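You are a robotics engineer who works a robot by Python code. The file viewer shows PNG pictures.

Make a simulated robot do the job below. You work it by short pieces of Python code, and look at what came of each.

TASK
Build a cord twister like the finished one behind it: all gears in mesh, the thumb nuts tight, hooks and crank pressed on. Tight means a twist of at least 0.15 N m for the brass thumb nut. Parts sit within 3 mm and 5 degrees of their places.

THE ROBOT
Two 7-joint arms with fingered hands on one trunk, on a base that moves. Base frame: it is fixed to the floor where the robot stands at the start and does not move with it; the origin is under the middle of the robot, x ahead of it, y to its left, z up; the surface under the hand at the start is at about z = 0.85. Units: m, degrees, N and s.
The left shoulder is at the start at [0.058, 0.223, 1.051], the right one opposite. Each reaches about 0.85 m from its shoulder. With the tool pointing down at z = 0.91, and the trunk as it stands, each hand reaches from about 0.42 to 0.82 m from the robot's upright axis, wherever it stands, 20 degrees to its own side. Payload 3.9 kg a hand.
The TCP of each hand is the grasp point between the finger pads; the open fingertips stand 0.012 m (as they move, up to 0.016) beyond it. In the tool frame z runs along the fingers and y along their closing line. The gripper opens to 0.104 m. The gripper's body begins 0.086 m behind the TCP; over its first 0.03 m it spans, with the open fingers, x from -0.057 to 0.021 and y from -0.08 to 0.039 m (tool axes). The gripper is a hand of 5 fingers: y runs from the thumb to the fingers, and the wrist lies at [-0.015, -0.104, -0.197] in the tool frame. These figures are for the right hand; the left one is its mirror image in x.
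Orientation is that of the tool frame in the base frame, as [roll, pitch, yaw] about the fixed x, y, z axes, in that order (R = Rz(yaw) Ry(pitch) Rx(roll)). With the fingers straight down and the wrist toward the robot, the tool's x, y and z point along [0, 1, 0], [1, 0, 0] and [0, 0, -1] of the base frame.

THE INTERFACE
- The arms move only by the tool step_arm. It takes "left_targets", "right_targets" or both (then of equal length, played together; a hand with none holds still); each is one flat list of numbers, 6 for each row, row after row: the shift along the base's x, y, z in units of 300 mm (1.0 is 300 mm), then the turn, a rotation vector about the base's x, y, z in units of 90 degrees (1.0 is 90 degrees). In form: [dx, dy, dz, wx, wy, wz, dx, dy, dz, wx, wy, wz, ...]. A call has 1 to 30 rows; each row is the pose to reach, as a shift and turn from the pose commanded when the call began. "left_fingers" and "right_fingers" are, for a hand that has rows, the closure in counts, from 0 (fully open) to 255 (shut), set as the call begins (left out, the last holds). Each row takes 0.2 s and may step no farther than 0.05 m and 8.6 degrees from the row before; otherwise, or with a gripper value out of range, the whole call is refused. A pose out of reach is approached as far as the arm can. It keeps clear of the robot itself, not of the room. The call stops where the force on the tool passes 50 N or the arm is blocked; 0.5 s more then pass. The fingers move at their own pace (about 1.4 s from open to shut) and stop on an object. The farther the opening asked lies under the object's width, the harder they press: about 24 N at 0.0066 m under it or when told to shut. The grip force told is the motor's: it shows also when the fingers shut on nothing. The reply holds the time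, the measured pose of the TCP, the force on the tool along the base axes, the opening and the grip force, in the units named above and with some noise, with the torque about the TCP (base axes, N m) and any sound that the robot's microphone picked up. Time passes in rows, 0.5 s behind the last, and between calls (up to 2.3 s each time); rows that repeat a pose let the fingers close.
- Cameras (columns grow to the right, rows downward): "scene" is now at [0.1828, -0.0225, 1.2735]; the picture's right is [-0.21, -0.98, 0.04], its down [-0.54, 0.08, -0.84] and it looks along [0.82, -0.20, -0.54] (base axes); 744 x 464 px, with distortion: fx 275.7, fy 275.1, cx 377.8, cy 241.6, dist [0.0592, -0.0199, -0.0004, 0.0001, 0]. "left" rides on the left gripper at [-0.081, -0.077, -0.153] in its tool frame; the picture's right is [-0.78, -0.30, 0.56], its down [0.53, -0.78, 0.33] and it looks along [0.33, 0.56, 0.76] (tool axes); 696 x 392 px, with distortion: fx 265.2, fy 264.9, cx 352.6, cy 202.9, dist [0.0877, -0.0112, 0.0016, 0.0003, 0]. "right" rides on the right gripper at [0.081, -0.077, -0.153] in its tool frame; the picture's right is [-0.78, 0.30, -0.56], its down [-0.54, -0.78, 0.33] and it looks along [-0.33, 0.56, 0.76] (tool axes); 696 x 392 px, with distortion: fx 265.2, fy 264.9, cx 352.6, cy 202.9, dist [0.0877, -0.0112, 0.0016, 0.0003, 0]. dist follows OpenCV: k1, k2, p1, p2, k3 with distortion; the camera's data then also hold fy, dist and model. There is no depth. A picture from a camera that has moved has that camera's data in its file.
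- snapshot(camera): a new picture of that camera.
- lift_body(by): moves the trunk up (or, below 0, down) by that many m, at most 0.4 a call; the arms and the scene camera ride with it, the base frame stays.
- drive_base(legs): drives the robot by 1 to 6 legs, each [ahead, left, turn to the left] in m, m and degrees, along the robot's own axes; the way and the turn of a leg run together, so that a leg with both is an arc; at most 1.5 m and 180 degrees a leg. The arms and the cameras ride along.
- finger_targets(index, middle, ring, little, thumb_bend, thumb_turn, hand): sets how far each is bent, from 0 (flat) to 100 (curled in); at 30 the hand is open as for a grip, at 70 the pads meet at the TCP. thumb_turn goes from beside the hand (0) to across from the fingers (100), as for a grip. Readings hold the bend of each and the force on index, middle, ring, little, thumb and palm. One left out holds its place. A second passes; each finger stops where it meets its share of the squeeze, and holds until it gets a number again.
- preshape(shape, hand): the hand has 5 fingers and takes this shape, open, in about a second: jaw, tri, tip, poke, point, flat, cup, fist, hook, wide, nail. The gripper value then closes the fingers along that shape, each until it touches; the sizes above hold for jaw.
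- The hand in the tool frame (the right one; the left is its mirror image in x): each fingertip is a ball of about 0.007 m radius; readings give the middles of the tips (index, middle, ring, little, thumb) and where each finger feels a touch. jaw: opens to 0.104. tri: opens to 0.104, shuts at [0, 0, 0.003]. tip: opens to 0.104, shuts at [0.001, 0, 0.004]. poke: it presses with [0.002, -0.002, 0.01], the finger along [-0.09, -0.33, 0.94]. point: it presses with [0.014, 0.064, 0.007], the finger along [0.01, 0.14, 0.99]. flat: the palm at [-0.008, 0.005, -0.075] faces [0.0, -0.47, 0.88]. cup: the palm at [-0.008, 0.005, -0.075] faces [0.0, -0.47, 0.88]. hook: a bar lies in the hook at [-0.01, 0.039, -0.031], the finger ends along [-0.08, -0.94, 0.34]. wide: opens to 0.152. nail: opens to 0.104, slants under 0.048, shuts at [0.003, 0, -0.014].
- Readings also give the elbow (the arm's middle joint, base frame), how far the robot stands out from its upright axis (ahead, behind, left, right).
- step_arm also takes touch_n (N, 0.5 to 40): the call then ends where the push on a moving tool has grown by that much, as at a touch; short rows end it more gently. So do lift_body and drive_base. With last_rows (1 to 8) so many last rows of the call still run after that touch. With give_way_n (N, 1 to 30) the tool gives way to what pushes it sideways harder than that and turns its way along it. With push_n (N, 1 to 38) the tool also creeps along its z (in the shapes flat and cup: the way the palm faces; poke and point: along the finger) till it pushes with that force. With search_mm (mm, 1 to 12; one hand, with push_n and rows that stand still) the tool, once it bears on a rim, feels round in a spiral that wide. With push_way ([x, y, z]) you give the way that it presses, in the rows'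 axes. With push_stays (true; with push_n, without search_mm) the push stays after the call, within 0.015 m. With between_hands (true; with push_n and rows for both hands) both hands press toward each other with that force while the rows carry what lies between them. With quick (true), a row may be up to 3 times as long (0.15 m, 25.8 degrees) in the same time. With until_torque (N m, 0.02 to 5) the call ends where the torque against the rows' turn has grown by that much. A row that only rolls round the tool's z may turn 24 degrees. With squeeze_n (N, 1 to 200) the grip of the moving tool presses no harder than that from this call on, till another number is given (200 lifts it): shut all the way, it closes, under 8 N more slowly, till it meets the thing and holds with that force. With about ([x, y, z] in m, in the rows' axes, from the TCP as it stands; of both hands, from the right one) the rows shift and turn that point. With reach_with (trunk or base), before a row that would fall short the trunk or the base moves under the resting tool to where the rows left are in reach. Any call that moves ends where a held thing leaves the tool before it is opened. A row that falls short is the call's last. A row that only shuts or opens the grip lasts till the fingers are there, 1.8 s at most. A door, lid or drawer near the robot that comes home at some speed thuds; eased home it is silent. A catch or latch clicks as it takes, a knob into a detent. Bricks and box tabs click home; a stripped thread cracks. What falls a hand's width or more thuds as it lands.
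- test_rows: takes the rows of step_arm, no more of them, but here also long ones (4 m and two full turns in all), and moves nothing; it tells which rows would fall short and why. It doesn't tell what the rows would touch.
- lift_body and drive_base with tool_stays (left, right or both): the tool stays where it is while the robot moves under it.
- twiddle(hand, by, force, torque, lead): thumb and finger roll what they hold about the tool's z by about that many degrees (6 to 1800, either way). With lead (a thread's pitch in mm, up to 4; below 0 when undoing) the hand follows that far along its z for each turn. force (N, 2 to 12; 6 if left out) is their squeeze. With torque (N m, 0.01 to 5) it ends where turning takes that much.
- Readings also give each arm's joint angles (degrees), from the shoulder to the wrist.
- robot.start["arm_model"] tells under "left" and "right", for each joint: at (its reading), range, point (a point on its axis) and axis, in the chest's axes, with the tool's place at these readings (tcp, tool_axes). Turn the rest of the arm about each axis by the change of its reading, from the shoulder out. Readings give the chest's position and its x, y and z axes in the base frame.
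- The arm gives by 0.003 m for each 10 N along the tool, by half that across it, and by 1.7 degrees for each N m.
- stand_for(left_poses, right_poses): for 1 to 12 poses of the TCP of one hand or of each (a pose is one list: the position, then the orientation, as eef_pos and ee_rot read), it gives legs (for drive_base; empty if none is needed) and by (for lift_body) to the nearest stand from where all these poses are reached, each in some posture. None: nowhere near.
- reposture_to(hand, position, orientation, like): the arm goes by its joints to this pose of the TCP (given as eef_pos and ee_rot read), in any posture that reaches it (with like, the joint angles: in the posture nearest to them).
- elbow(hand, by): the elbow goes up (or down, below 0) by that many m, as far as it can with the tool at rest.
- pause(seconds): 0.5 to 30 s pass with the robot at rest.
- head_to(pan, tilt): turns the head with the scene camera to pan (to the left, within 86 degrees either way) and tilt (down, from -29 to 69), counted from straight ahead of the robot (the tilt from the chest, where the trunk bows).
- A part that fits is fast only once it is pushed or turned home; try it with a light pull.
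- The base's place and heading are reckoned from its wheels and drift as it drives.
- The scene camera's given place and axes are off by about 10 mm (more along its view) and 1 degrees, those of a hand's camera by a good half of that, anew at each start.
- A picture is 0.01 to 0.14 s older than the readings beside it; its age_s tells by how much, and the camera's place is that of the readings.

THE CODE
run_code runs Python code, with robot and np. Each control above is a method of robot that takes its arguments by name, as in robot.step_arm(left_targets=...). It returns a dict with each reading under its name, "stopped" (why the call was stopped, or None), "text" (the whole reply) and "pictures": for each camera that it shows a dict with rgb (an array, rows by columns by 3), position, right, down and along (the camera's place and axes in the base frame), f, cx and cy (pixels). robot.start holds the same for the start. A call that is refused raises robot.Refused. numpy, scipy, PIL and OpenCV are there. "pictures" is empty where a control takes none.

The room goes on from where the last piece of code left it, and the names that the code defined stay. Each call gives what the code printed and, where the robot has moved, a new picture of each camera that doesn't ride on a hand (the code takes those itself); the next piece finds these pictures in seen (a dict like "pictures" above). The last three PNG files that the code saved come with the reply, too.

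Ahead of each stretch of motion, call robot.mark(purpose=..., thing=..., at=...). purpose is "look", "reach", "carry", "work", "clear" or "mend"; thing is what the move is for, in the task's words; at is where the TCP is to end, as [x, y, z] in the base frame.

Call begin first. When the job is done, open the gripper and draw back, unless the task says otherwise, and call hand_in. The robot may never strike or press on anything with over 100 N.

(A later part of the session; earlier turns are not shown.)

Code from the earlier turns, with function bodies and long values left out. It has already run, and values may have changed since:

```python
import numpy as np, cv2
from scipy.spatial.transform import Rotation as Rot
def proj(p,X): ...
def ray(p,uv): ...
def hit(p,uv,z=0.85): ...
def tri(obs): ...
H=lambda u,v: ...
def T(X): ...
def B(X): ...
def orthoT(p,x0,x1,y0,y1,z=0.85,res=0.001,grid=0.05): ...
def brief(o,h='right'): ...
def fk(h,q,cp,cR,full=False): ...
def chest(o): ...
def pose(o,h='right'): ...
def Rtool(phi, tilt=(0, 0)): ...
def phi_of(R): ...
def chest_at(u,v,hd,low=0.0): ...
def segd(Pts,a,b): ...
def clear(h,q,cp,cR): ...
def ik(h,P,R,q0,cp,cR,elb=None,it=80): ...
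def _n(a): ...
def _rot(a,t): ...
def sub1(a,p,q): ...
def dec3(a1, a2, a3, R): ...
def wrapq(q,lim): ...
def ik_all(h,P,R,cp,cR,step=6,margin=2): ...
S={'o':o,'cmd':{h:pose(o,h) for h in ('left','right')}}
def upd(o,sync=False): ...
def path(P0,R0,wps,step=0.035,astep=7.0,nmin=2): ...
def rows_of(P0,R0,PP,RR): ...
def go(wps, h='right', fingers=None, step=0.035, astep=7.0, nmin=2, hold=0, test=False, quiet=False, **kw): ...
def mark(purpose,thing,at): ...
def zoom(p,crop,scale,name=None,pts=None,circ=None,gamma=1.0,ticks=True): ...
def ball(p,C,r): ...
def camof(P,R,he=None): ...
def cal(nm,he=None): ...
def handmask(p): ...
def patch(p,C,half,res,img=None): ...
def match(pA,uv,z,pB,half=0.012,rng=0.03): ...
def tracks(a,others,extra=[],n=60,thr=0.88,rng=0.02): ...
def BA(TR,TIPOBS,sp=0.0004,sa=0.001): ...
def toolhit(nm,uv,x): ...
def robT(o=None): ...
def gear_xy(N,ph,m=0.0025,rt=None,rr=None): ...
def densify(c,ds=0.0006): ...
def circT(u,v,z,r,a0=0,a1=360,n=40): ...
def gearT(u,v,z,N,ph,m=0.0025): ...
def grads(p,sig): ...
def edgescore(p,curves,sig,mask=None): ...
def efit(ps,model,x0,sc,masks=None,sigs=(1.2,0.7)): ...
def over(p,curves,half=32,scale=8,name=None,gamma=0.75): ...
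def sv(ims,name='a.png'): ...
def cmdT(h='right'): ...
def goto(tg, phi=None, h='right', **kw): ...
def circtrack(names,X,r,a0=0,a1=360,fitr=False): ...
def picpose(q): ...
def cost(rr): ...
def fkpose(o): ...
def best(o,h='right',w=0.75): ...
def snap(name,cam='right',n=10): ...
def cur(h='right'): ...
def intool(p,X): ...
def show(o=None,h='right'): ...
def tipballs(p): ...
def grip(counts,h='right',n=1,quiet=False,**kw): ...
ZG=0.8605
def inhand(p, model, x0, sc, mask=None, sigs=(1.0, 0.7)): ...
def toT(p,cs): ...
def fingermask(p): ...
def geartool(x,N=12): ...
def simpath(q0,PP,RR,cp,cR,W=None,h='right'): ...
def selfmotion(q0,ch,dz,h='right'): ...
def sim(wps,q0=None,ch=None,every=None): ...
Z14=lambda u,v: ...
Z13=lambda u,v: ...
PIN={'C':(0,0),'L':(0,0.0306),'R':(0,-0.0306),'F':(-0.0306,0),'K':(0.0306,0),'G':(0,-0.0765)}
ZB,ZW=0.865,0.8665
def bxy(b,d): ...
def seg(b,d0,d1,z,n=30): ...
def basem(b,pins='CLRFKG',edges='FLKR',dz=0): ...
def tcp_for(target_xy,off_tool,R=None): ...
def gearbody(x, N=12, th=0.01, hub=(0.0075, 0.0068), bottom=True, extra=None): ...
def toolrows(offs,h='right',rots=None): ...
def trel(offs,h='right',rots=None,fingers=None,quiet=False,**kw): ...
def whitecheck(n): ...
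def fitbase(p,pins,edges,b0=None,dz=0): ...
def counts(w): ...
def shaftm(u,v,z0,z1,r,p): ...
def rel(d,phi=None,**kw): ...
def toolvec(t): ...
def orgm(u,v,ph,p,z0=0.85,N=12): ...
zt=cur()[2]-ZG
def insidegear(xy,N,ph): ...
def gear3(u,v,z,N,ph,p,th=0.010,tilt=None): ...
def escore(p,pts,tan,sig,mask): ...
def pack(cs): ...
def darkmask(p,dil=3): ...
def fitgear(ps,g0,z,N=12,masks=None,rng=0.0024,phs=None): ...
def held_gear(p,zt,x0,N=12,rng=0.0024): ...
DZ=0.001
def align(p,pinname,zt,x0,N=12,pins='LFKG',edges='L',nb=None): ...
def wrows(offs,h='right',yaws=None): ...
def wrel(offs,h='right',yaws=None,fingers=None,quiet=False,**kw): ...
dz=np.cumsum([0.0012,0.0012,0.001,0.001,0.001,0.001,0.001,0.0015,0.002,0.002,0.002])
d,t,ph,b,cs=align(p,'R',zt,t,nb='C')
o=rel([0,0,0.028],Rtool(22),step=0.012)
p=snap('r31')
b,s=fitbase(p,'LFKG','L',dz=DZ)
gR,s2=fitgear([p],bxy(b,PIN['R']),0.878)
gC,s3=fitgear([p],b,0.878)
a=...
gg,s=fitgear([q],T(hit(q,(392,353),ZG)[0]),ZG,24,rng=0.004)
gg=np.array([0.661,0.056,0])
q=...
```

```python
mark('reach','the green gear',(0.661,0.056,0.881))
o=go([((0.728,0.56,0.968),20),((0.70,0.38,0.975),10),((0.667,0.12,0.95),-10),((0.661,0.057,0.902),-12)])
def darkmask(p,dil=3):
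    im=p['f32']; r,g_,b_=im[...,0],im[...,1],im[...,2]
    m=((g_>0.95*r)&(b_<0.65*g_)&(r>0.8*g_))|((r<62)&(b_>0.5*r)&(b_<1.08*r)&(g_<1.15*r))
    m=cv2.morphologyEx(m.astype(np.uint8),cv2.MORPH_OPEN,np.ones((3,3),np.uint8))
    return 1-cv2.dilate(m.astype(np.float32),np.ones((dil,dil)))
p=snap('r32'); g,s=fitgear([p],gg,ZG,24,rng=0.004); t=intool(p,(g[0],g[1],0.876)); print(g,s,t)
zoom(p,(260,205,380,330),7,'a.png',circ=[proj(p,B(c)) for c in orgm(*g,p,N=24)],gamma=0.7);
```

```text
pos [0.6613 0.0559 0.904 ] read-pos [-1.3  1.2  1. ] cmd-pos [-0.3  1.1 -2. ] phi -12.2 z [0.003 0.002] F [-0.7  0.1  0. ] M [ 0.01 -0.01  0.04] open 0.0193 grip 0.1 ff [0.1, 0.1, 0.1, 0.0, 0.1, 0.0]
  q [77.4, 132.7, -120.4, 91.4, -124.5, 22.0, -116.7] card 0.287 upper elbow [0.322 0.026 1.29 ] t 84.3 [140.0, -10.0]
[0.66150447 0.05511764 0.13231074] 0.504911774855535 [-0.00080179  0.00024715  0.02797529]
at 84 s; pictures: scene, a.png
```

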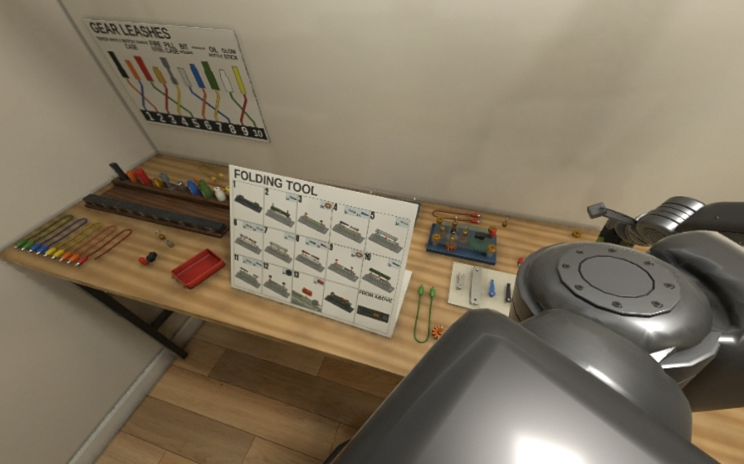

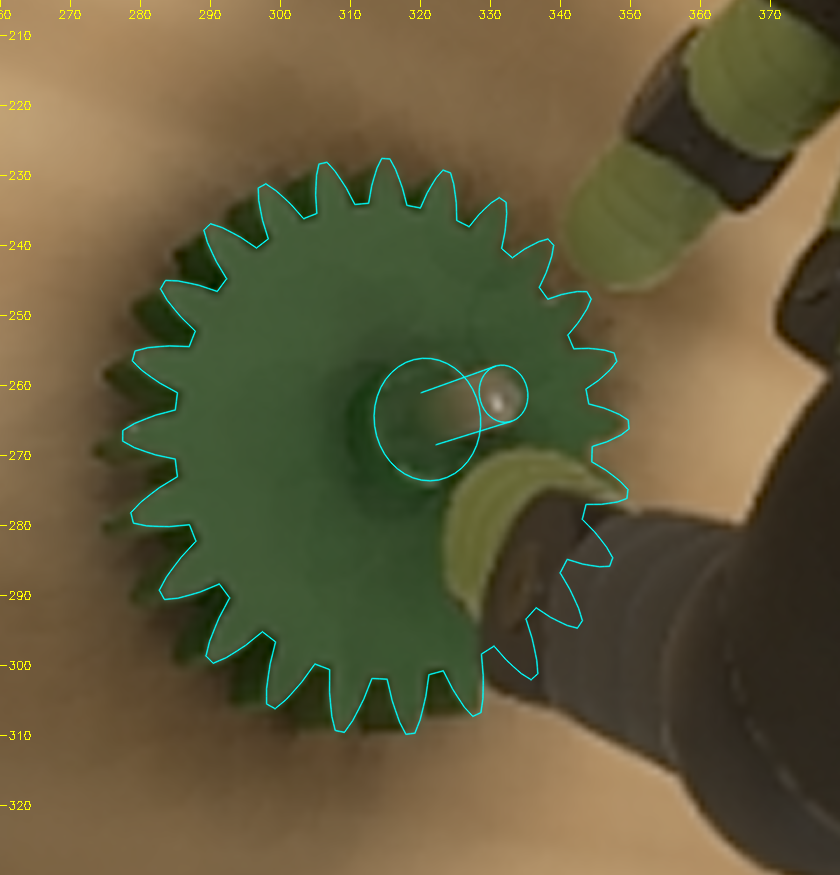

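```python
AIM=np.array([0.0004,-0.0002])
def pickgear(g,N,name,ztcp=0.881):
    p=cal(name[0]); t=intool(p,(g[0],g[1],0.876)); d=toolvec([t[0]-AIM[0],t[1]-AIM[1],0]); dz=ztcp-cur()[2]
    o=go([(cmdT()+[d[0],d[1],dz*0.4],None),(cmdT()+[d[0],d[1],dz],None)],step=0.008,touch_n=3)
    p=snap(name[1]); g,s=fitgear([p],g,ZG,N); t=intool(p,(g[0],g[1],0.876)); print(g,s,t)
    ims=[zoom(p,(275,205,385,315),6,circ=[proj(p,B(c)) for c in orgm(*g,p,N=N)],gamma=0.7)]; ok=False
    if s>0.3 and not o['stopped'] and np.hypot(t[0]-AIM[0],t[1]-AIM[1])<0.004:
        if abs(t[0]-AIM[0])>0.0008 or abs(t[1]-AIM[1])>0.0018:
            d=toolvec([t[0]-AIM[0],t[1]-AIM[1],0]); o=wrel([d,d],fingers=255,squeeze_n=5,quiet=True)
        o=grip(255,squeeze_n=5); print(o['right_fingertips'],o.get('right_touch')); ok=o['right_finger forces'][0]>1.5
        p=snap(name[2]); ims.append(zoom(p,(275,205,385,315),6,circ=[proj(p,B(c)) for c in orgm(*g,p,N=N)],gamma=0.7))
    sv(ims); return g,ok,p
g,ok,p=pickgear(g,24,('r32','r33','r34'))
```

```text
pos [0.6615 0.0553 0.8805] read-pos [-0.7  1.2 -0.4] cmd-pos [-0.3  0.4 -1.5] phi -12.1 z [0.003 0.002] F [ 0.2 -0.4 -0.2] M [-0.01  0.02  0.02] open 0.0193 grip 0.0 ff [0.0, 0.0, 0.0, 0.1, 0.0, 0.1]
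  q [83.8, 131.8, -125.5, 88.5, -128.4, 21.8, -115.9] card 0.29 upper elbow [0.324 0.025 1.27 ] t 85.7 [150.0, -90.0]
[0.66062965 0.05441847 0.34891123] 0.4310466548161215 [-0.00109608 -0.00065735  0.00451666]
pos [0.6604 0.0541 0.8802] read-pos [-0.4  1.8 -1. ] cmd-pos [-0.   0.3 -1.1] phi -12.2 z [0.003 0.002] F [0.2 0.4 0.6] M [ 0.03  0.01 -0.03] open 0.0 grip 5.2 ff [5.2, 0.0, 0.1, 0.1, 5.2, 0.0]
  q [83.9, 132.0, -125.6, 88.5, -128.6, 21.8, -115.8] card 0.29 upper elbow [0.323 0.025 1.27 ] t 87.4 [150.0, -90.0]
[[0.0012, 0.0062, 0.0052], [-0.0086, -0.0024, -0.0529], [-0.0251, -0.007, -0.0619], [-0.0364, -0.0075, -0.0671], [0.0006, -0.0099, 0.0033]] [[0.0003, 0.0021, 0.0051], None, None, None, [-0.0005, -0.0036, 0.0027]]
at 87 s; pictures: scene, a.png
```

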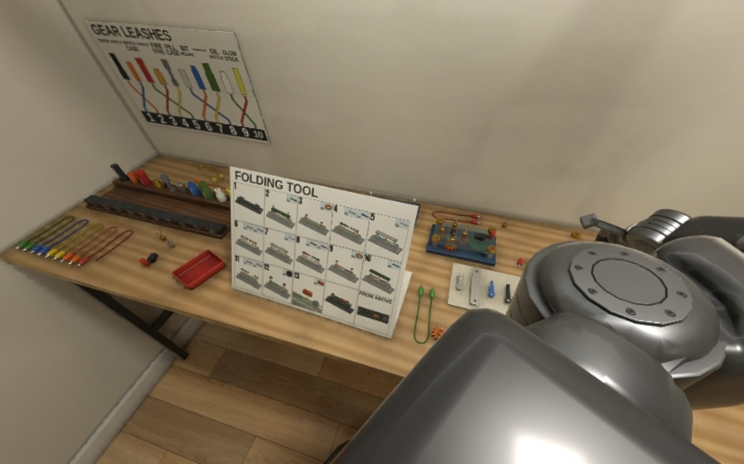

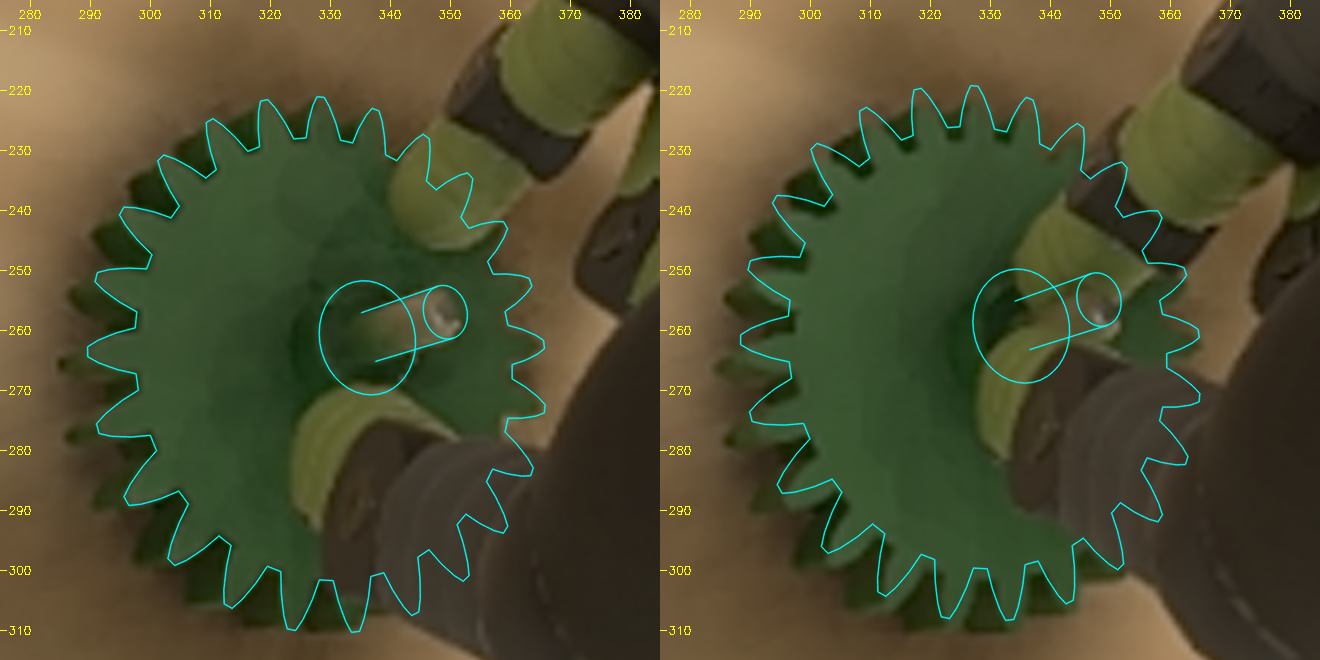

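```python
zt=cur()[2]-ZG
t,ph,s,cv=held_gear(p,zt,(0.0,-0.001),24); print(t,ph,s)
BP=np.array([0.7337,0.6338,0.42])
dl=(gR[2]-BP[2]+15)%30-15; need=(90+BP[2]-dl/2+7.5)%15; phiG=phi_of(p['pose'][1])+(need-ph)%15+15; 
if phiG>25: phiG-=15
print(need,phiG); tg=bxy(BP,PIN['G']); c=cur()
w=[((c[0],c[1],0.90),None),((0.675,0.11,0.96),-8),((0.72,0.36,0.99),8),((tg[0],tg[1]-0.012,0.955),phiG),((tg[0],tg[1],0.935),phiG),((tg[0],tg[1],0.9125),phiG)]
sim(w)
mark('carry','the green gear',(*tg,0.897))
o=go(w,step=0.03); print(o.get('right_touch'))
p=snap('r35'); d,t,ph,b,cs=align(p,'G',zt,t,24,pins='LFK',edges='L',nb='R')
zoom(p,(190,130,390,330),5,'a.png',circ=[proj(p,B(c)) for c in cs],gamma=0.7);
```

```text
[-0.00089823 -0.00102481  0.01966168] 0.4944404619384699 0.4647384291003596
13.710781670382232 15.988242348005821
  end [  67.   76.  -88.   84. -132.   51. -107.] elbow [0.52  0.258 1.221] worst (0.075, 'fore') err 0.000 margin j2 14 min|q6| 22 maxdq 4
pos [0.7329 0.5582 0.9175] read-pos [0.8 1.5 0.3] cmd-pos [ 1.4 -0.9 -5. ] phi 15.7 z [0.002 0.004] F [-0.7  0.5 -1.6] M [ 0.04 -0.05  0.01] open 0.0 grip 5.1 ff [5.1, 0.1, 0.0, 0.0, 5.1, 0.0]
  q [65.6, 76.8, -85.9, 85.1, -132.0, 52.4, -106.9] card 0.074 fore elbow [0.519 0.255 1.22 ] t 93.1 [100.0, -30.0]
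[[0.001, 0.0028, 0.0041], None, None, None, [0.0002, -0.0044, 0.0035]]
base [0.7332 0.6343 0.5148] 0.6 held [-0.0008 -0.0018  0.0197] phase 13.6 0.45 gear bottom z 0.8878 MOVE mm [2.59 0.77]
  neighbour [ 0.733   0.6039 18.8004] 0.65
at 93 s; pictures: scene, a.png
```

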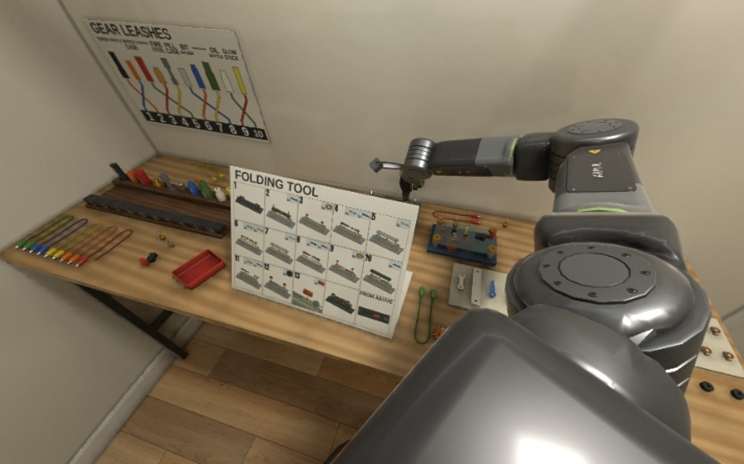

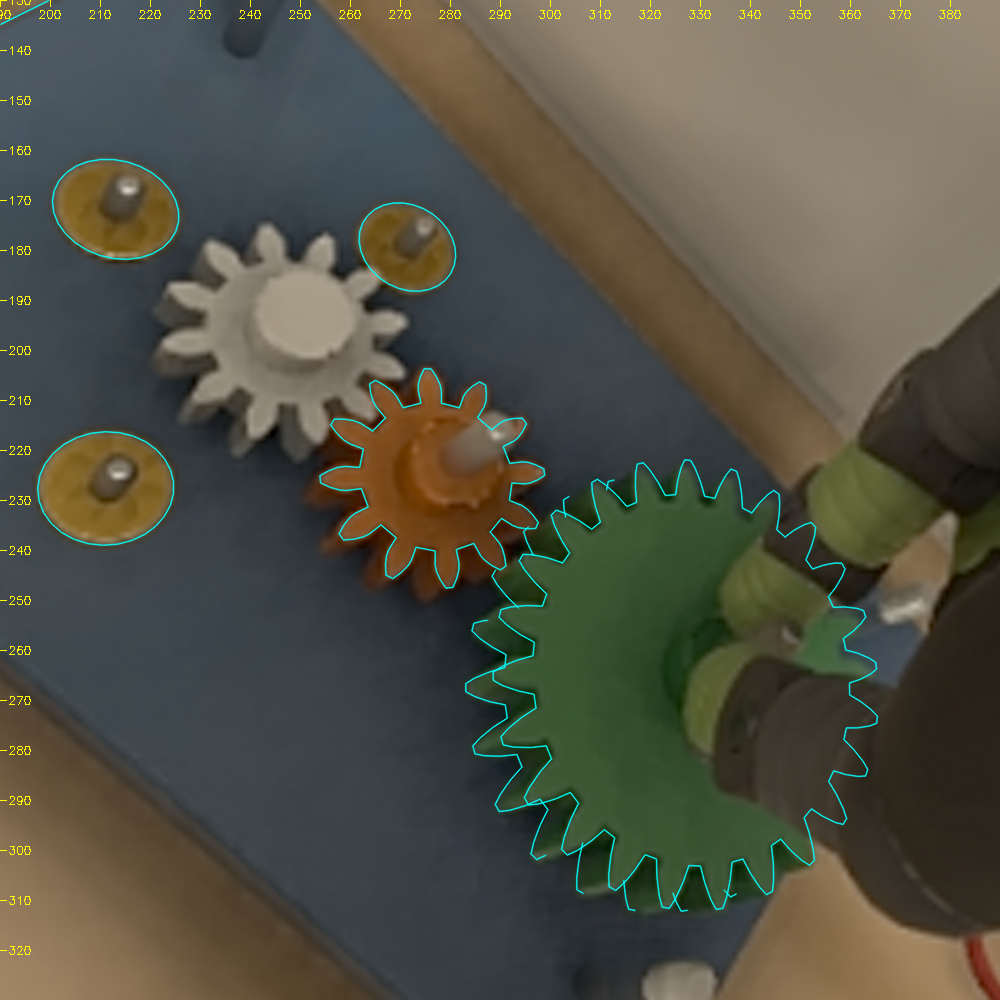

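```python
PIN['G']=(0,-0.0761)
def seatgear(pinname,t,N,pins,edges,nb,name,d,yaw=0,zpre=0.8808):
    G=cur()[2]-t[2]-0.01
    o=wrel([(d[0]*0.7,d[1]*0.7,(zpre-G)*0.5),(d[0],d[1],zpre-G)],yaws=[yaw*0.7,yaw],touch_n=2.5)
    p=snap(name+'a'); d,t,ph,b,cs=align(p,pinname,zt,t,N,pins=pins,edges=edges,nb=nb)
    ims=[over(p,cs[:1],55,5.5)]
    if np.linalg.norm(d)<0.002 and not o['stopped']:
        G=cur()[2]-t[2]-0.01; tot=G-0.8665; dz=np.cumsum([0.0008,0.001,0.001,0.001,0.001,0.001,0.0015,0.002,0.002,0.002,0.002,0.002]); dz=list(dz[dz<tot])+[tot]
        o=wrel([(d[0],d[1],-z) for z in dz],touch_n=2.0); print(o.get('right_touch'))
        p=snap(name+'b'); d,t,ph,b,cs=align(p,pinname,zt,t,N,pins=pins,edges=edges,nb=nb)
    ims.append(zoom(p,(250,190,380,300),5.5,circ=[proj(p,B(c)) for c in cs],gamma=0.7)); sv(ims)
    return d,t,ph,b
d,t,ph,b=seatgear('G',t,24,'LFK','L','R','r36',d+[0,0.0004])
```

```text
pos [0.735  0.5594 0.9092] read-pos [ 0.1  0.8 -1.2] cmd-pos [ 1.8 -0.9 -3.7] phi 15.7 z [0.003 0.004] F [ 0.8 -0.1 -1.3] M [ 0.02 -0.02  0.  ] open 0.0 grip 4.9 ff [5.1, 0.0, 0.0, 0.1, 5.0, 0.0]
  q [64.9, 75.9, -86.1, 83.7, -132.4, 51.4, -106.6] card 0.074 fore elbow [0.519 0.259 1.216] t 94.0 [100.0, -30.0]
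base [0.7337 0.6338 0.4203] 0.59 held [-0.0008 -0.0019  0.0197] phase 13.5 0.47 gear bottom z 0.8795 MOVE mm [ 0.78 -0.56]
  neighbour [ 0.7335  0.6035 18.7521] 0.64
pos [0.7369 0.5581 0.9064] read-pos [0.7 0.4 0.1] cmd-pos [0.2 0.1 0. ] phi 15.7 z [0.002 0.003] F [-0.5  0.4  0. ] M [ 0.    0.03 -0.04] open 0.0 grip 5.0 ff [5.3, 0.1, 0.0, 0.0, 5.3, 0.0]
  q [64.5, 75.7, -86.1, 83.0, -132.3, 50.8, -106.8] card 0.075 fore elbow [0.519 0.26  1.215] t 95.6 [100.0, -30.0]
  STOPPED: stopped in row 5 (right hand): the force on the tool changed by as much as was asked; the commanded pose now lies on the row's line, as far along as the tool got
[[0.0011, 0.003, 0.0045], None, None, None, [-0.0001, -0.0046, 0.0042]]
base [0.7334 0.6334 0.4824] 0.6 held [-0.0011 -0.0018  0.0197] phase 14.3 0.44 gear bottom z 0.8768 MOVE mm [-1.45  0.67]
  neighbour [ 0.7334  0.6032 18.9816] 0.66
at 96 s; pictures: scene, a.png
```

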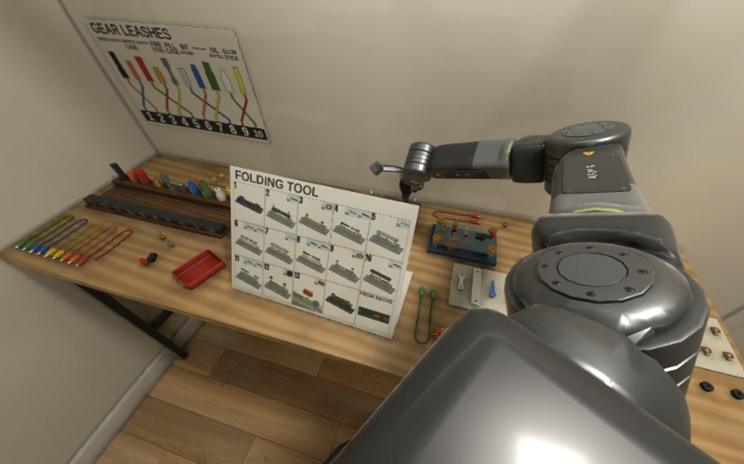

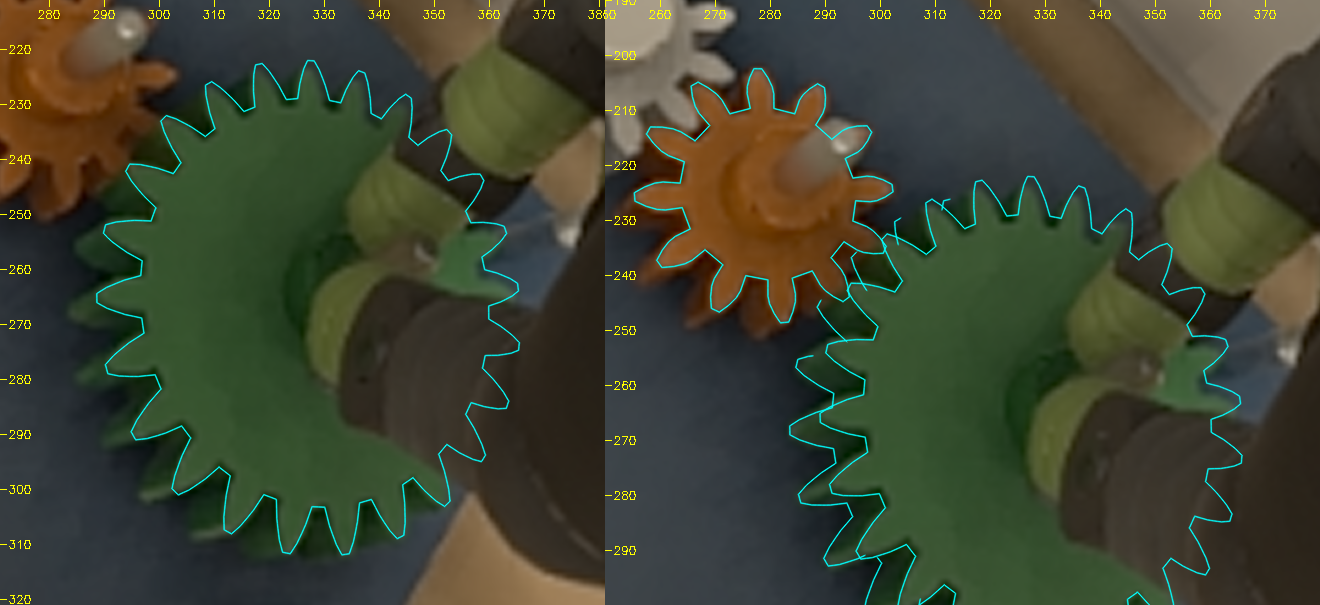

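```python
mark('work','the green gear',(0.7355,0.5587,0.897))
dd=np.array([d[0],d[1],0])*0.9
o=wrel([dd*0.35,dd*0.7]+[dd]*8,push_n=2.0); print(o.get('right_touch'))
p=snap('r37'); d,t,ph,b,cs=align(p,'G',zt,t,24,pins='LFK',edges='L',nb='R')
zoom(p,(250,190,380,320),6,'a.png',circ=[proj(p,B(c)) for c in cs],gamma=0.7);
```

```text
pos [0.7354 0.5593 0.9065] read-pos [ 0.3  0.8 -0.6] cmd-pos [ 0.1  0.3 -0.2] phi 15.7 z [0.002 0.004] F [0.4 0.9 2.3] M [ 0.01  0.01 -0.03] open 0.0 grip 4.6 ff [5.5, 0.1, 0.1, 0.0, 5.3, 0.0]
  q [64.5, 75.7, -86.1, 83.3, -132.5, 50.9, -106.5] card 0.074 fore elbow [0.519 0.26  1.215] t 97.7 [100.0, -30.0]
[[0.001, 0.0018, 0.0044], None, None, None, [-0.0001, -0.0034, 0.0032]]
base [0.7337 0.6343 0.5901] 0.6 held [-0.0015 -0.0013  0.0197] phase 13.7 0.49 gear bottom z 0.8768 MOVE mm [-0.14  0.67]
  neighbour [ 0.7335  0.6039 19.0386] 0.66
at 98 s; pictures: scene, a.png
```

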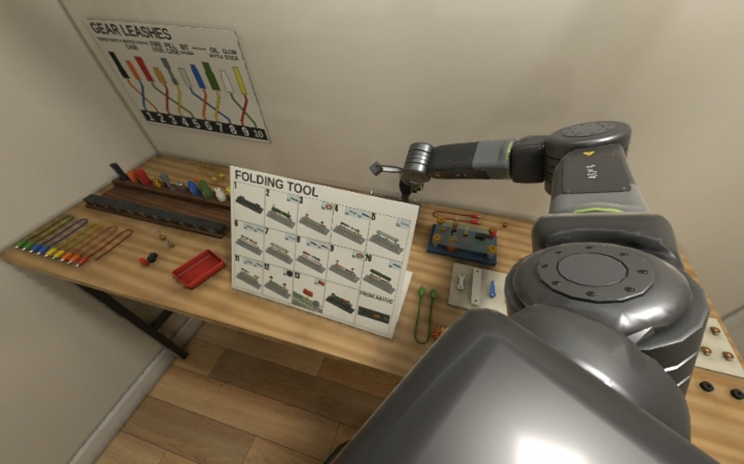

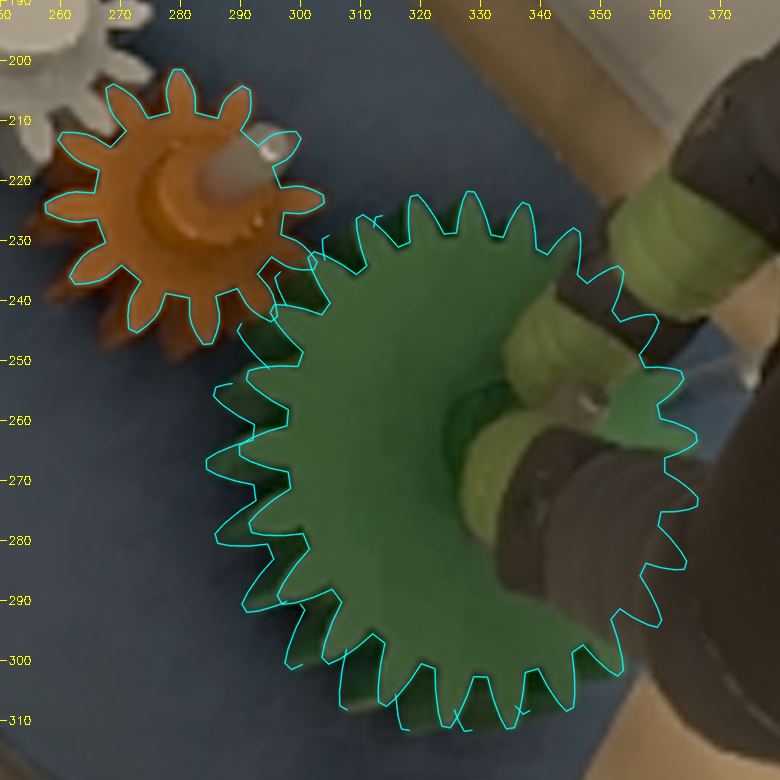

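```python
for n in ('r13','r28','r29','r31'):
    q=cal(n); b_,s=fitbase(q,'LFK','L',dz=DZ); out=[]
    for k in 'LFKG':
        c=bxy(b_,PIN[k]); x_,s=efit([q],lambda x,p:[circT(x[0],x[1],ZW+DZ,0.0082)],c,[4e-4,4e-4],[darkmask(q)],sigs=(0.7,)); out.append((k,((x_-c)*1e3).round(2)))
    print(n,b_.round(4),out)
P,R=p['pose']; m=darkmask(p)
def gtool(x,N,zt,p):
    P,R=p['pose']; X=T(P+R@np.array([x[0],x[1],zt])); cs=gear3(X[0],X[1],X[2],N,x[2],p); Rt=Rot.from_rotvec(np.radians([x[3],x[4],0])).as_matrix(); return [(c-X)@Rt.T+X for c in cs]
for n in ('r34','r36a','r37'):
    q=cal(n); t_,ph_,s,_=held_gear(q,zt,t,24); x_,s=efit([q],lambda x,p:gtool(x,24,zt,p),[t_[0],t_[1],ph_,0,0],[3e-4,3e-4,0.7,1.5,1.5],[darkmask(q)],sigs=(0.7,)); print(n,x_.round(4),s)
```

```text
r13 [0.7331 0.6338 0.3041] [('L', array([-0.34, -0.54])), ('F', array([0.47, 0.32])), ('K', array([-1.02, -0.5 ])), ('G', array([-0.05,  0.34]))]
r28 [0.7337 0.6332 0.5684] [('L', array([ 0.02, -0.31])), ('F', array([0.14, 0.01])), ('K', array([-0.16,  0.14])), ('G', array([-1.23,  0.53]))]
r29 [0.7348 0.6327 0.5043] [('L', array([-0.06, -0.16])), ('F', array([0.17, 0.05])), ('K', array([0.05, 0.01])), ('G', array([-0.49,  0.38]))]
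r31 [0.733  0.6339 0.6833] [('L', array([-0.05, -0.32])), ('F', array([0.17, 0.15])), ('K', array([-0.11, -0.14])), ('G', array([-0.47,  0.57]))]
r34 [-0.0009 -0.0011  0.4799  0.6144  0.3773] 0.458721043253007
r36a [-0.0007 -0.0022 12.3251 -0.9522  3.762 ] 0.49060391879683013
r37 [-0.0016 -0.0013 12.8735 -2.2263  1.0633] 0.49855708199547716
at 98 s; pictures: none, as the robot has not moved
```

```python
PIN.update(G=(0,-0.0756),L=(0,0.0304),R=(0,-0.0304),F=(-0.0304,0),K=(0.0304,0)); BP[2]=0.25
def fitbase(p,pins,edges,b0=None,dz=0,yaw=None,mask=None):
    b0=BP if b0 is None else b0; yaw=BP[2] if yaw is None else yaw
    x_,s=efit([p],lambda x,p:basem([x[0],x[1],yaw],pins,edges,dz),b0[:2],[6e-4,6e-4],[mask]); return np.r_[x_,yaw],s
dd=np.array([-0.0006,0.0014,0])
o=wrel([dd*0.35,dd*0.7]+[dd]*8,push_n=2.0); print(o.get('right_touch'))
p=snap('r38'); d,t,ph,b,cs=align(p,'G',zt,t,24,pins='LFK',edges='L',nb='R')
zoom(p,(250,190,380,320),6,'a.png',circ=[proj(p,B(c)) for c in cs],gamma=0.7);
```

```text
pos [0.7349 0.5593 0.9004] read-pos [ 0.7  0.4 -0.4] cmd-pos [ 0.2  0.1 -0.1] phi 15.6 z [0.004 0.004] F [-0.4  0.3 -0.4] M [ 0.03 -0.01  0.03] open 0.0 grip 5.1 ff [5.6, 0.1, 0.0, 0.0, 5.1, 0.0]
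  q [63.9, 75.3, -86.3, 83.0, -133.2, 50.5, -105.6] card 0.073 fore elbow [0.519 0.262 1.213] t 100.3 [100.0, -30.0]
[[0.0, 0.0019, 0.0052], None, None, None, [0.0004, -0.004, 0.0026]]
base [0.7335 0.633  0.25  ] 0.59 held [-0.0013 -0.0013  0.0197] phase 15.0 0.49 gear bottom z 0.8708 MOVE mm [-0.12 -0.33]
  neighbour [ 0.7333  0.6029 18.6015] 0.66
at 100 s; pictures: scene, a.png
```

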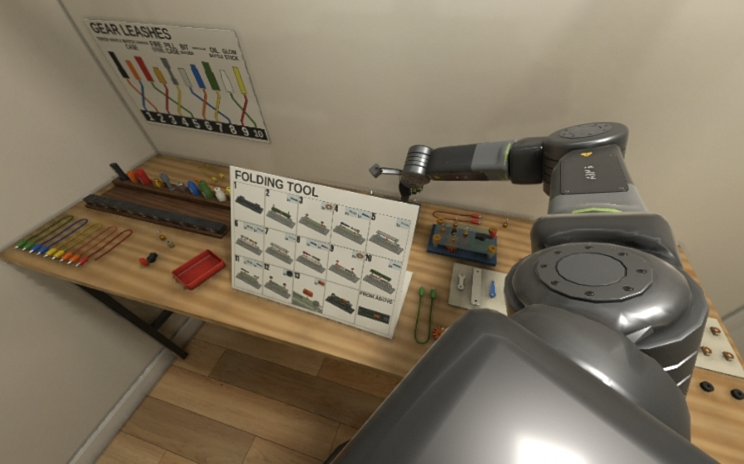

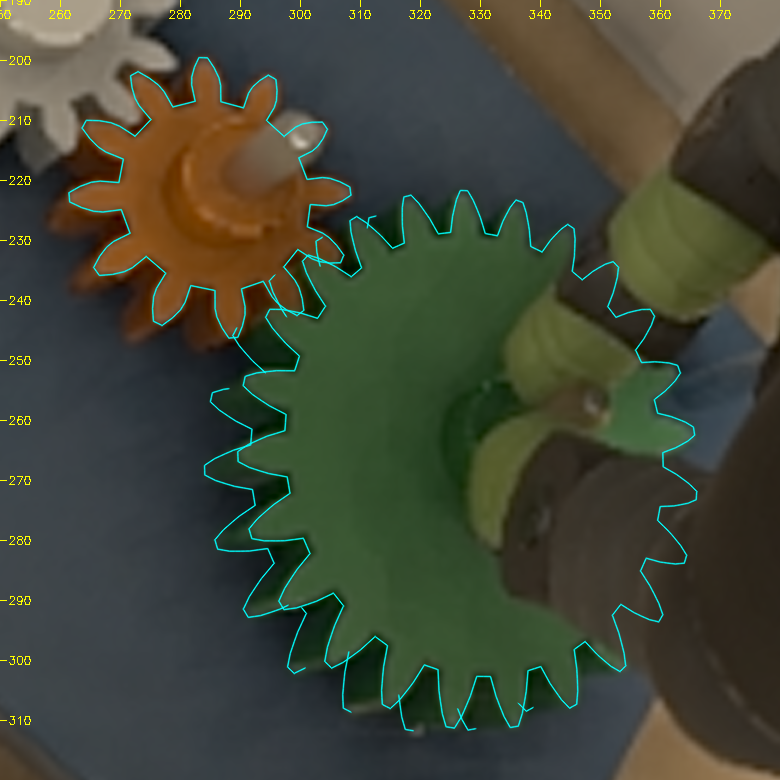

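```python
o=wrel([(0,0,-z) for z in (0.001,0.002,0.003,0.0038)],touch_n=2.5)
mark('clear','the green gear',(0.735,0.559,0.93))
o=grip(counts(0.02),quiet=True)
o=rel([0,0,0.03],None,step=0.012)
p=snap('r39'); b,s=fitbase(p,'LFK','L',dz=DZ); gG,s2=fitgear([p],bxy(b,PIN['G']),0.878,24); print(b,gG,gG[:2]-bxy(b,PIN['G']))
zoom(p,(200,150,390,340),4.5,'a.png',circ=[proj(p,B(c)) for c in basem(b,'LFK','',DZ)+gear3(gG[0],gG[1],0.878,24,gG[2],p)],gamma=0.7)
q=cal('r2'); print('or2',T(hit(q,(180,360.5),ZG)))
ch=chest(S['o'])
for ph in (40,60,80,100,120):
    Sx=[q for q in ik_all('right',B((0.365,0.395,0.881)),Rtool(ph),*ch,step=10) if q[5]>0]
    print(ph,len(Sx)); 
    for q in Sx[::2]: print('    ',q.round(0),*clear('right',q,*ch))
```

```text
pos [0.7347 0.5609 0.8976] read-pos [-0.2  1.  -0.4] cmd-pos [ 0.4 -1.5 -1.1] phi 15.7 z [0.003 0.003] F [-0.4 -0.7  1.3] M [-0.01 -0.02  0.02] open 0.0 grip 5.0 ff [4.8, 0.0, 0.1, 0.0, 5.2, 0.1]
  q [63.7, 74.8, -86.4, 82.4, -133.3, 50.2, -105.6] card 0.072 fore elbow [0.519 0.264 1.212] t 101.6 [100.0, -30.0]
pos [0.7352 0.5607 0.926 ] read-pos [1.1 1.2 0.4] cmd-pos [-0.1 -1.3  0.5] phi 15.7 z [0.002 0.003] F [0.2 0.1 0.3] M [ 0.01 -0.    0.  ] open 0.0169 grip 0.0 ff [0.1, 0.0, 0.1, 0.0, 0.0, 0.0]
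  q [66.0, 76.7, -84.7, 84.9, -131.2, 53.6, -108.4] card 0.076 fore elbow [0.519 0.256 1.22 ] t 104.8 [100.0, -30.0]
[0.73366081 0.63400053 0.25      ] [ 0.73420527  0.55851977 14.97167225] [0.0002146  0.00011852]
or2 [[0.36499744 0.392843   0.8605    ]]
40 0
60 0
80 23
     [ -55.   12.   40.  142. -121.   64.  145.] {'upper': 0.287, 'fore': 0.156, 'hand': 0.057, 'cam': 0.157} [0.151 0.072 1.065]
     [ -43.   -1.   47.  142. -122.   81.  134.] {'upper': 0.287, 'fore': 0.156, 'hand': 0.057, 'cam': 0.157} [0.106 0.142 1.008]
     [ -28.  -12.   57.  142. -127.   97.  123.] {'upper': 0.287, 'fore': 0.156, 'hand': 0.057, 'cam': 0.157} [0.085 0.232 0.968]
     [ -12.  -20.   70.  142. -135.  112.  110.] {'upper': 0.24, 'fore': 0.156, 'hand': 0.057, 'cam': 0.157} [0.09  0.33  0.949]
     [ 87.  19. 143. 142. 128. 100. -12.] {'upper': 0.047, 'fore': 0.024, 'hand': 0.058, 'cam': 0.157} [0.455 0.539 1.223]
     [112.  49. 145. 142. 121.  68. -34.] {'upper': 0.164, 'fore': 0.119, 'hand': 0.058, 'cam': 0.157} [0.521 0.379 1.32 ]
     [-59. 123. -38. 142. 121.  60. -40.] {'upper': 0.194, 'fore': 0.141, 'hand': 0.058, 'cam': 0.157} [0.521 0.33  1.333]
     [-46. 117. -45. 142. 122.  51. -46.] {'upper': 0.22, 'fore': 0.157, 'hand': 0.058, 'cam': 0.157} [0.516 0.281 1.339]
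     [-29. 111. -57. 142. 125.  43. -53.] {'upper': 0.242, 'fore': 0.157, 'hand': 0.058, 'cam': 0.157} [0.503 0.232 1.34 ]
     [  28.  107. -103.  142.  139.   28.  -76.] {'upper': 0.273, 'fore': 0.157, 'hand': 0.058, 'cam': 0.157} [0.461 0.142 1.324]
     [  84.  123. -142.  142. -162.   21. -148.] {'upper': 0.287, 'fore': 0.157, 'hand': 0.058, 'cam': 0.157} [0.364 0.047 1.26 ]
     [ -61.   19.   37.  142. -122.   56.  150.] {'upper': 0.287, 'fore': 0.157, 'hand': 0.058, 'cam': 0.157} [0.181 0.047 1.097]
100 28
     [ -48.   15.   43.  137. -110.   79.  125.] {'upper': 0.287, 'fore': 0.142, 'hand': 0.052, 'cam': 0.15} [0.178 0.091 1.037]
     [ -35.    2.   50.  137. -115.   97.  118.] {'upper': 0.287, 'fore': 0.142, 'hand': 0.052, 'cam': 0.15} [0.142 0.165 0.982]
     [ 81.   9. 134. 137. 119. 106. -16.] {'upper': 0.041, 'fore': 0.02, 'hand': 0.052, 'cam': 0.15} [0.412 0.576 1.191]
     [ 93.  22. 139. 137. 113.  89. -24.] {'upper': 0.08, 'fore': 0.035, 'hand': 0.052, 'cam': 0.15} [0.465 0.528 1.259]
     [106.  36. 142. 137. 108.  71. -31.] {'upper': 0.134, 'fore': 0.081, 'hand': 0.052, 'cam': 0.15} [0.501 0.455 1.314]
     [121.  50. 140. 137. 105.  53. -37.] {'upper': 0.19, 'fore': 0.124, 'hand': 0.052, 'cam': 0.15} [0.516 0.363 1.349]
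     [131.  57. 137. 137. 105.  43. -41.] {'upper': 0.214, 'fore': 0.139, 'hand': 0.052, 'cam': 0.15} [0.514 0.314 1.357]
     [144.  63. 130. 137. 105.  34. -44.] {'upper': 0.236, 'fore': 0.142, 'hand': 0.052, 'cam': 0.15} [0.507 0.266 1.36 ]
     [162.  68. 118. 137. 107.  25. -50.] {'upper': 0.253, 'fore': 0.142, 'hand': 0.052, 'cam': 0.15} [0.493 0.218 1.355]
     [  6. 109. -80. 137. 113.  16. -59.] {'upper': 0.267, 'fore': 0.142, 'hand': 0.052, 'cam': 0.15} [0.475 0.173 1.345]
     [  58.  112. -120.  137. -144.    7. -169.] {'upper': 0.283, 'fore': 0.142, 'hand': 0.052, 'cam': 0.15} [0.425 0.097 1.306]
     [  88.  124. -137.  137. -107.   24.  148.] {'upper': 0.287, 'fore': 0.142, 'hand': 0.052, 'cam': 0.15} [0.363 0.047 1.249]
     [ 106.  138. -142.  137. -105.   42.  138.] {'upper': 0.287, 'fore': 0.142, 'hand': 0.052, 'cam': 0.15} [0.295 0.028 1.179]
     [ -61.   28.   39.  137. -106.   61.  131.] {'upper': 0.287, 'fore': 0.142, 'hand': 0.052, 'cam': 0.15} [0.231 0.043 1.106]
120 29
     [ -43.   21.   42.  133. -103.   90.  112.] {'upper': 0.287, 'fore': 0.119, 'hand': 0.046, 'cam': 0.136} [0.22  0.1   1.027]
     [ -30.    8.   48.  133. -111.  108.  106.] {'upper': 0.281, 'fore': 0.119, 'hand': 0.046, 'cam': 0.136} [0.183 0.172 0.972]
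     [ 83.   7. 131. 133. 107. 100. -26.] {'upper': 0.058, 'fore': 0.015, 'hand': 0.046, 'cam': 0.136} [0.405 0.586 1.206]
     [ 96.  19. 137. 133. 101.  82. -31.] {'upper': 0.098, 'fore': 0.032, 'hand': 0.046, 'cam': 0.136} [0.455 0.541 1.276]
     [109.  32. 141. 133.  95.  63. -33.] {'upper': 0.146, 'fore': 0.071, 'hand': 0.046, 'cam': 0.136} [0.492 0.469 1.33 ]
     [123.  46. 142. 133.  89.  44. -34.] {'upper': 0.193, 'fore': 0.106, 'hand': 0.046, 'cam': 0.136} [0.509 0.38  1.363]
     [132.  53. 140. 133.  85.  35. -33.] {'upper': 0.214, 'fore': 0.118, 'hand': 0.046, 'cam': 0.136} [0.51  0.332 1.37 ]
     [143.  60. 136. 133.  79.  26. -31.] {'upper': 0.233, 'fore': 0.119, 'hand': 0.046, 'cam': 0.136} [0.506 0.283 1.37 ]
     [157.  66. 128. 133.  69.  17. -23.] {'upper': 0.249, 'fore': 0.119, 'hand': 0.046, 'cam': 0.136} [0.497 0.236 1.364]
     [ -3. 110. -66. 133.  41.   9.   2.] {'upper': 0.262, 'fore': 0.119, 'hand': 0.046, 'cam': 0.136} [0.483 0.191 1.351]
     [  51.  109. -109.  133.  -67.   15.  104.] {'upper': 0.279, 'fore': 0.119, 'hand': 0.046, 'cam': 0.136} [0.442 0.115 1.308]
     [  89.  119. -134.  133.  -84.   33.  116.] {'upper': 0.286, 'fore': 0.119, 'hand': 0.046, 'cam': 0.136} [0.388 0.063 1.246]
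     [ 110.  132. -141.  133.  -91.   52.  117.] {'upper': 0.287, 'fore': 0.119, 'hand': 0.046, 'cam': 0.136} [0.329 0.042 1.172]
     [ 117.  139. -142.  133.  -94.   62.  116.] {'upper': 0.287, 'fore': 0.119, 'hand': 0.046, 'cam': 0.136} [0.299 0.045 1.134]
     [ -49.   27.   40.  133. -100.   81.  114.] {'upper': 0.287, 'fore': 0.119, 'hand': 0.046, 'cam': 0.136} [0.244 0.074 1.06 ]
at 105 s; pictures: scene, a.png
```

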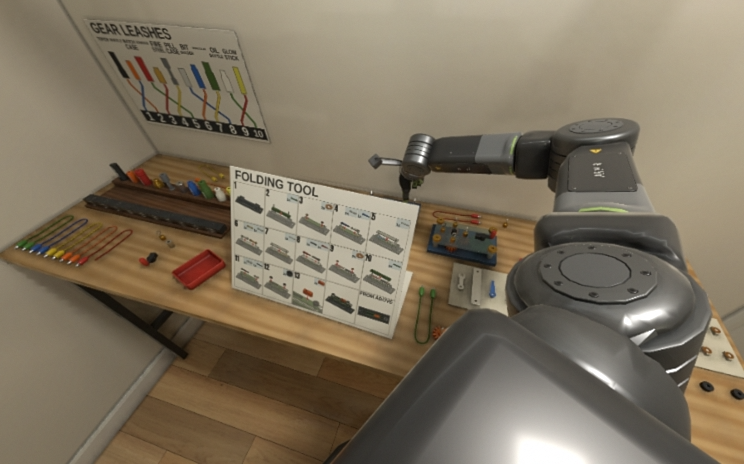

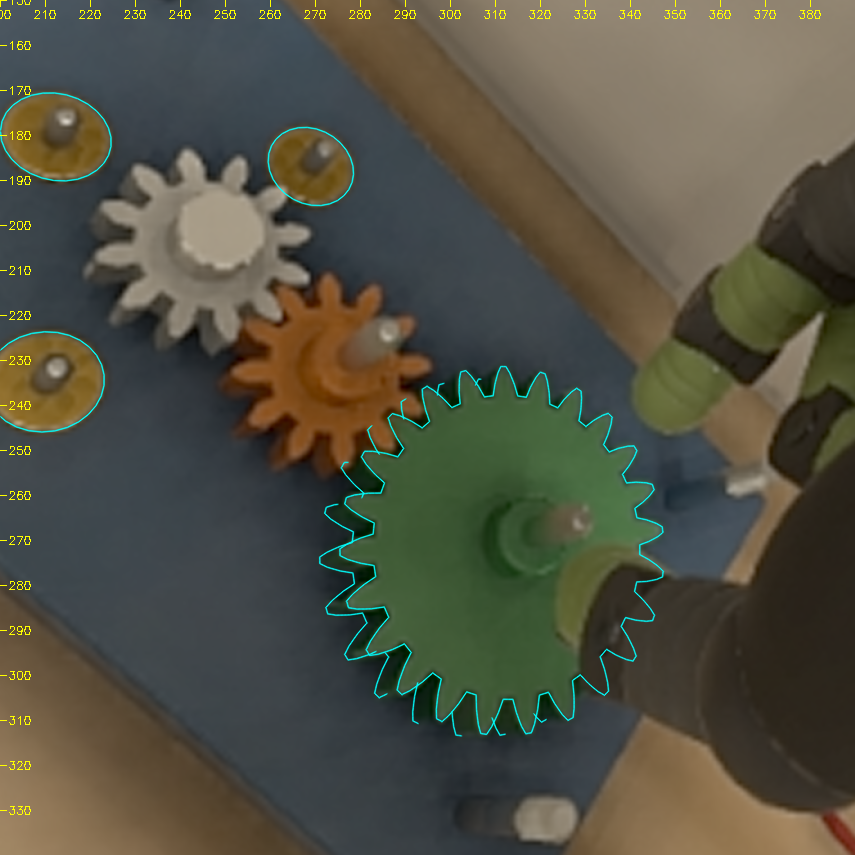

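```python
l=snap('l40','left'); zoom(l,(0,0,696,392),2.2,'l.png',gamma=0.8)
zoom(cal('r14'),(0,0,420,392),2.6,'r.png',gamma=0.8)
s_=snap('s40','scene',20); zoom(s_,(20,140,260,300),7,'a.png',gamma=0.8);
```

```text
at 105 s; pictures: l.png, r.png, a.png
```

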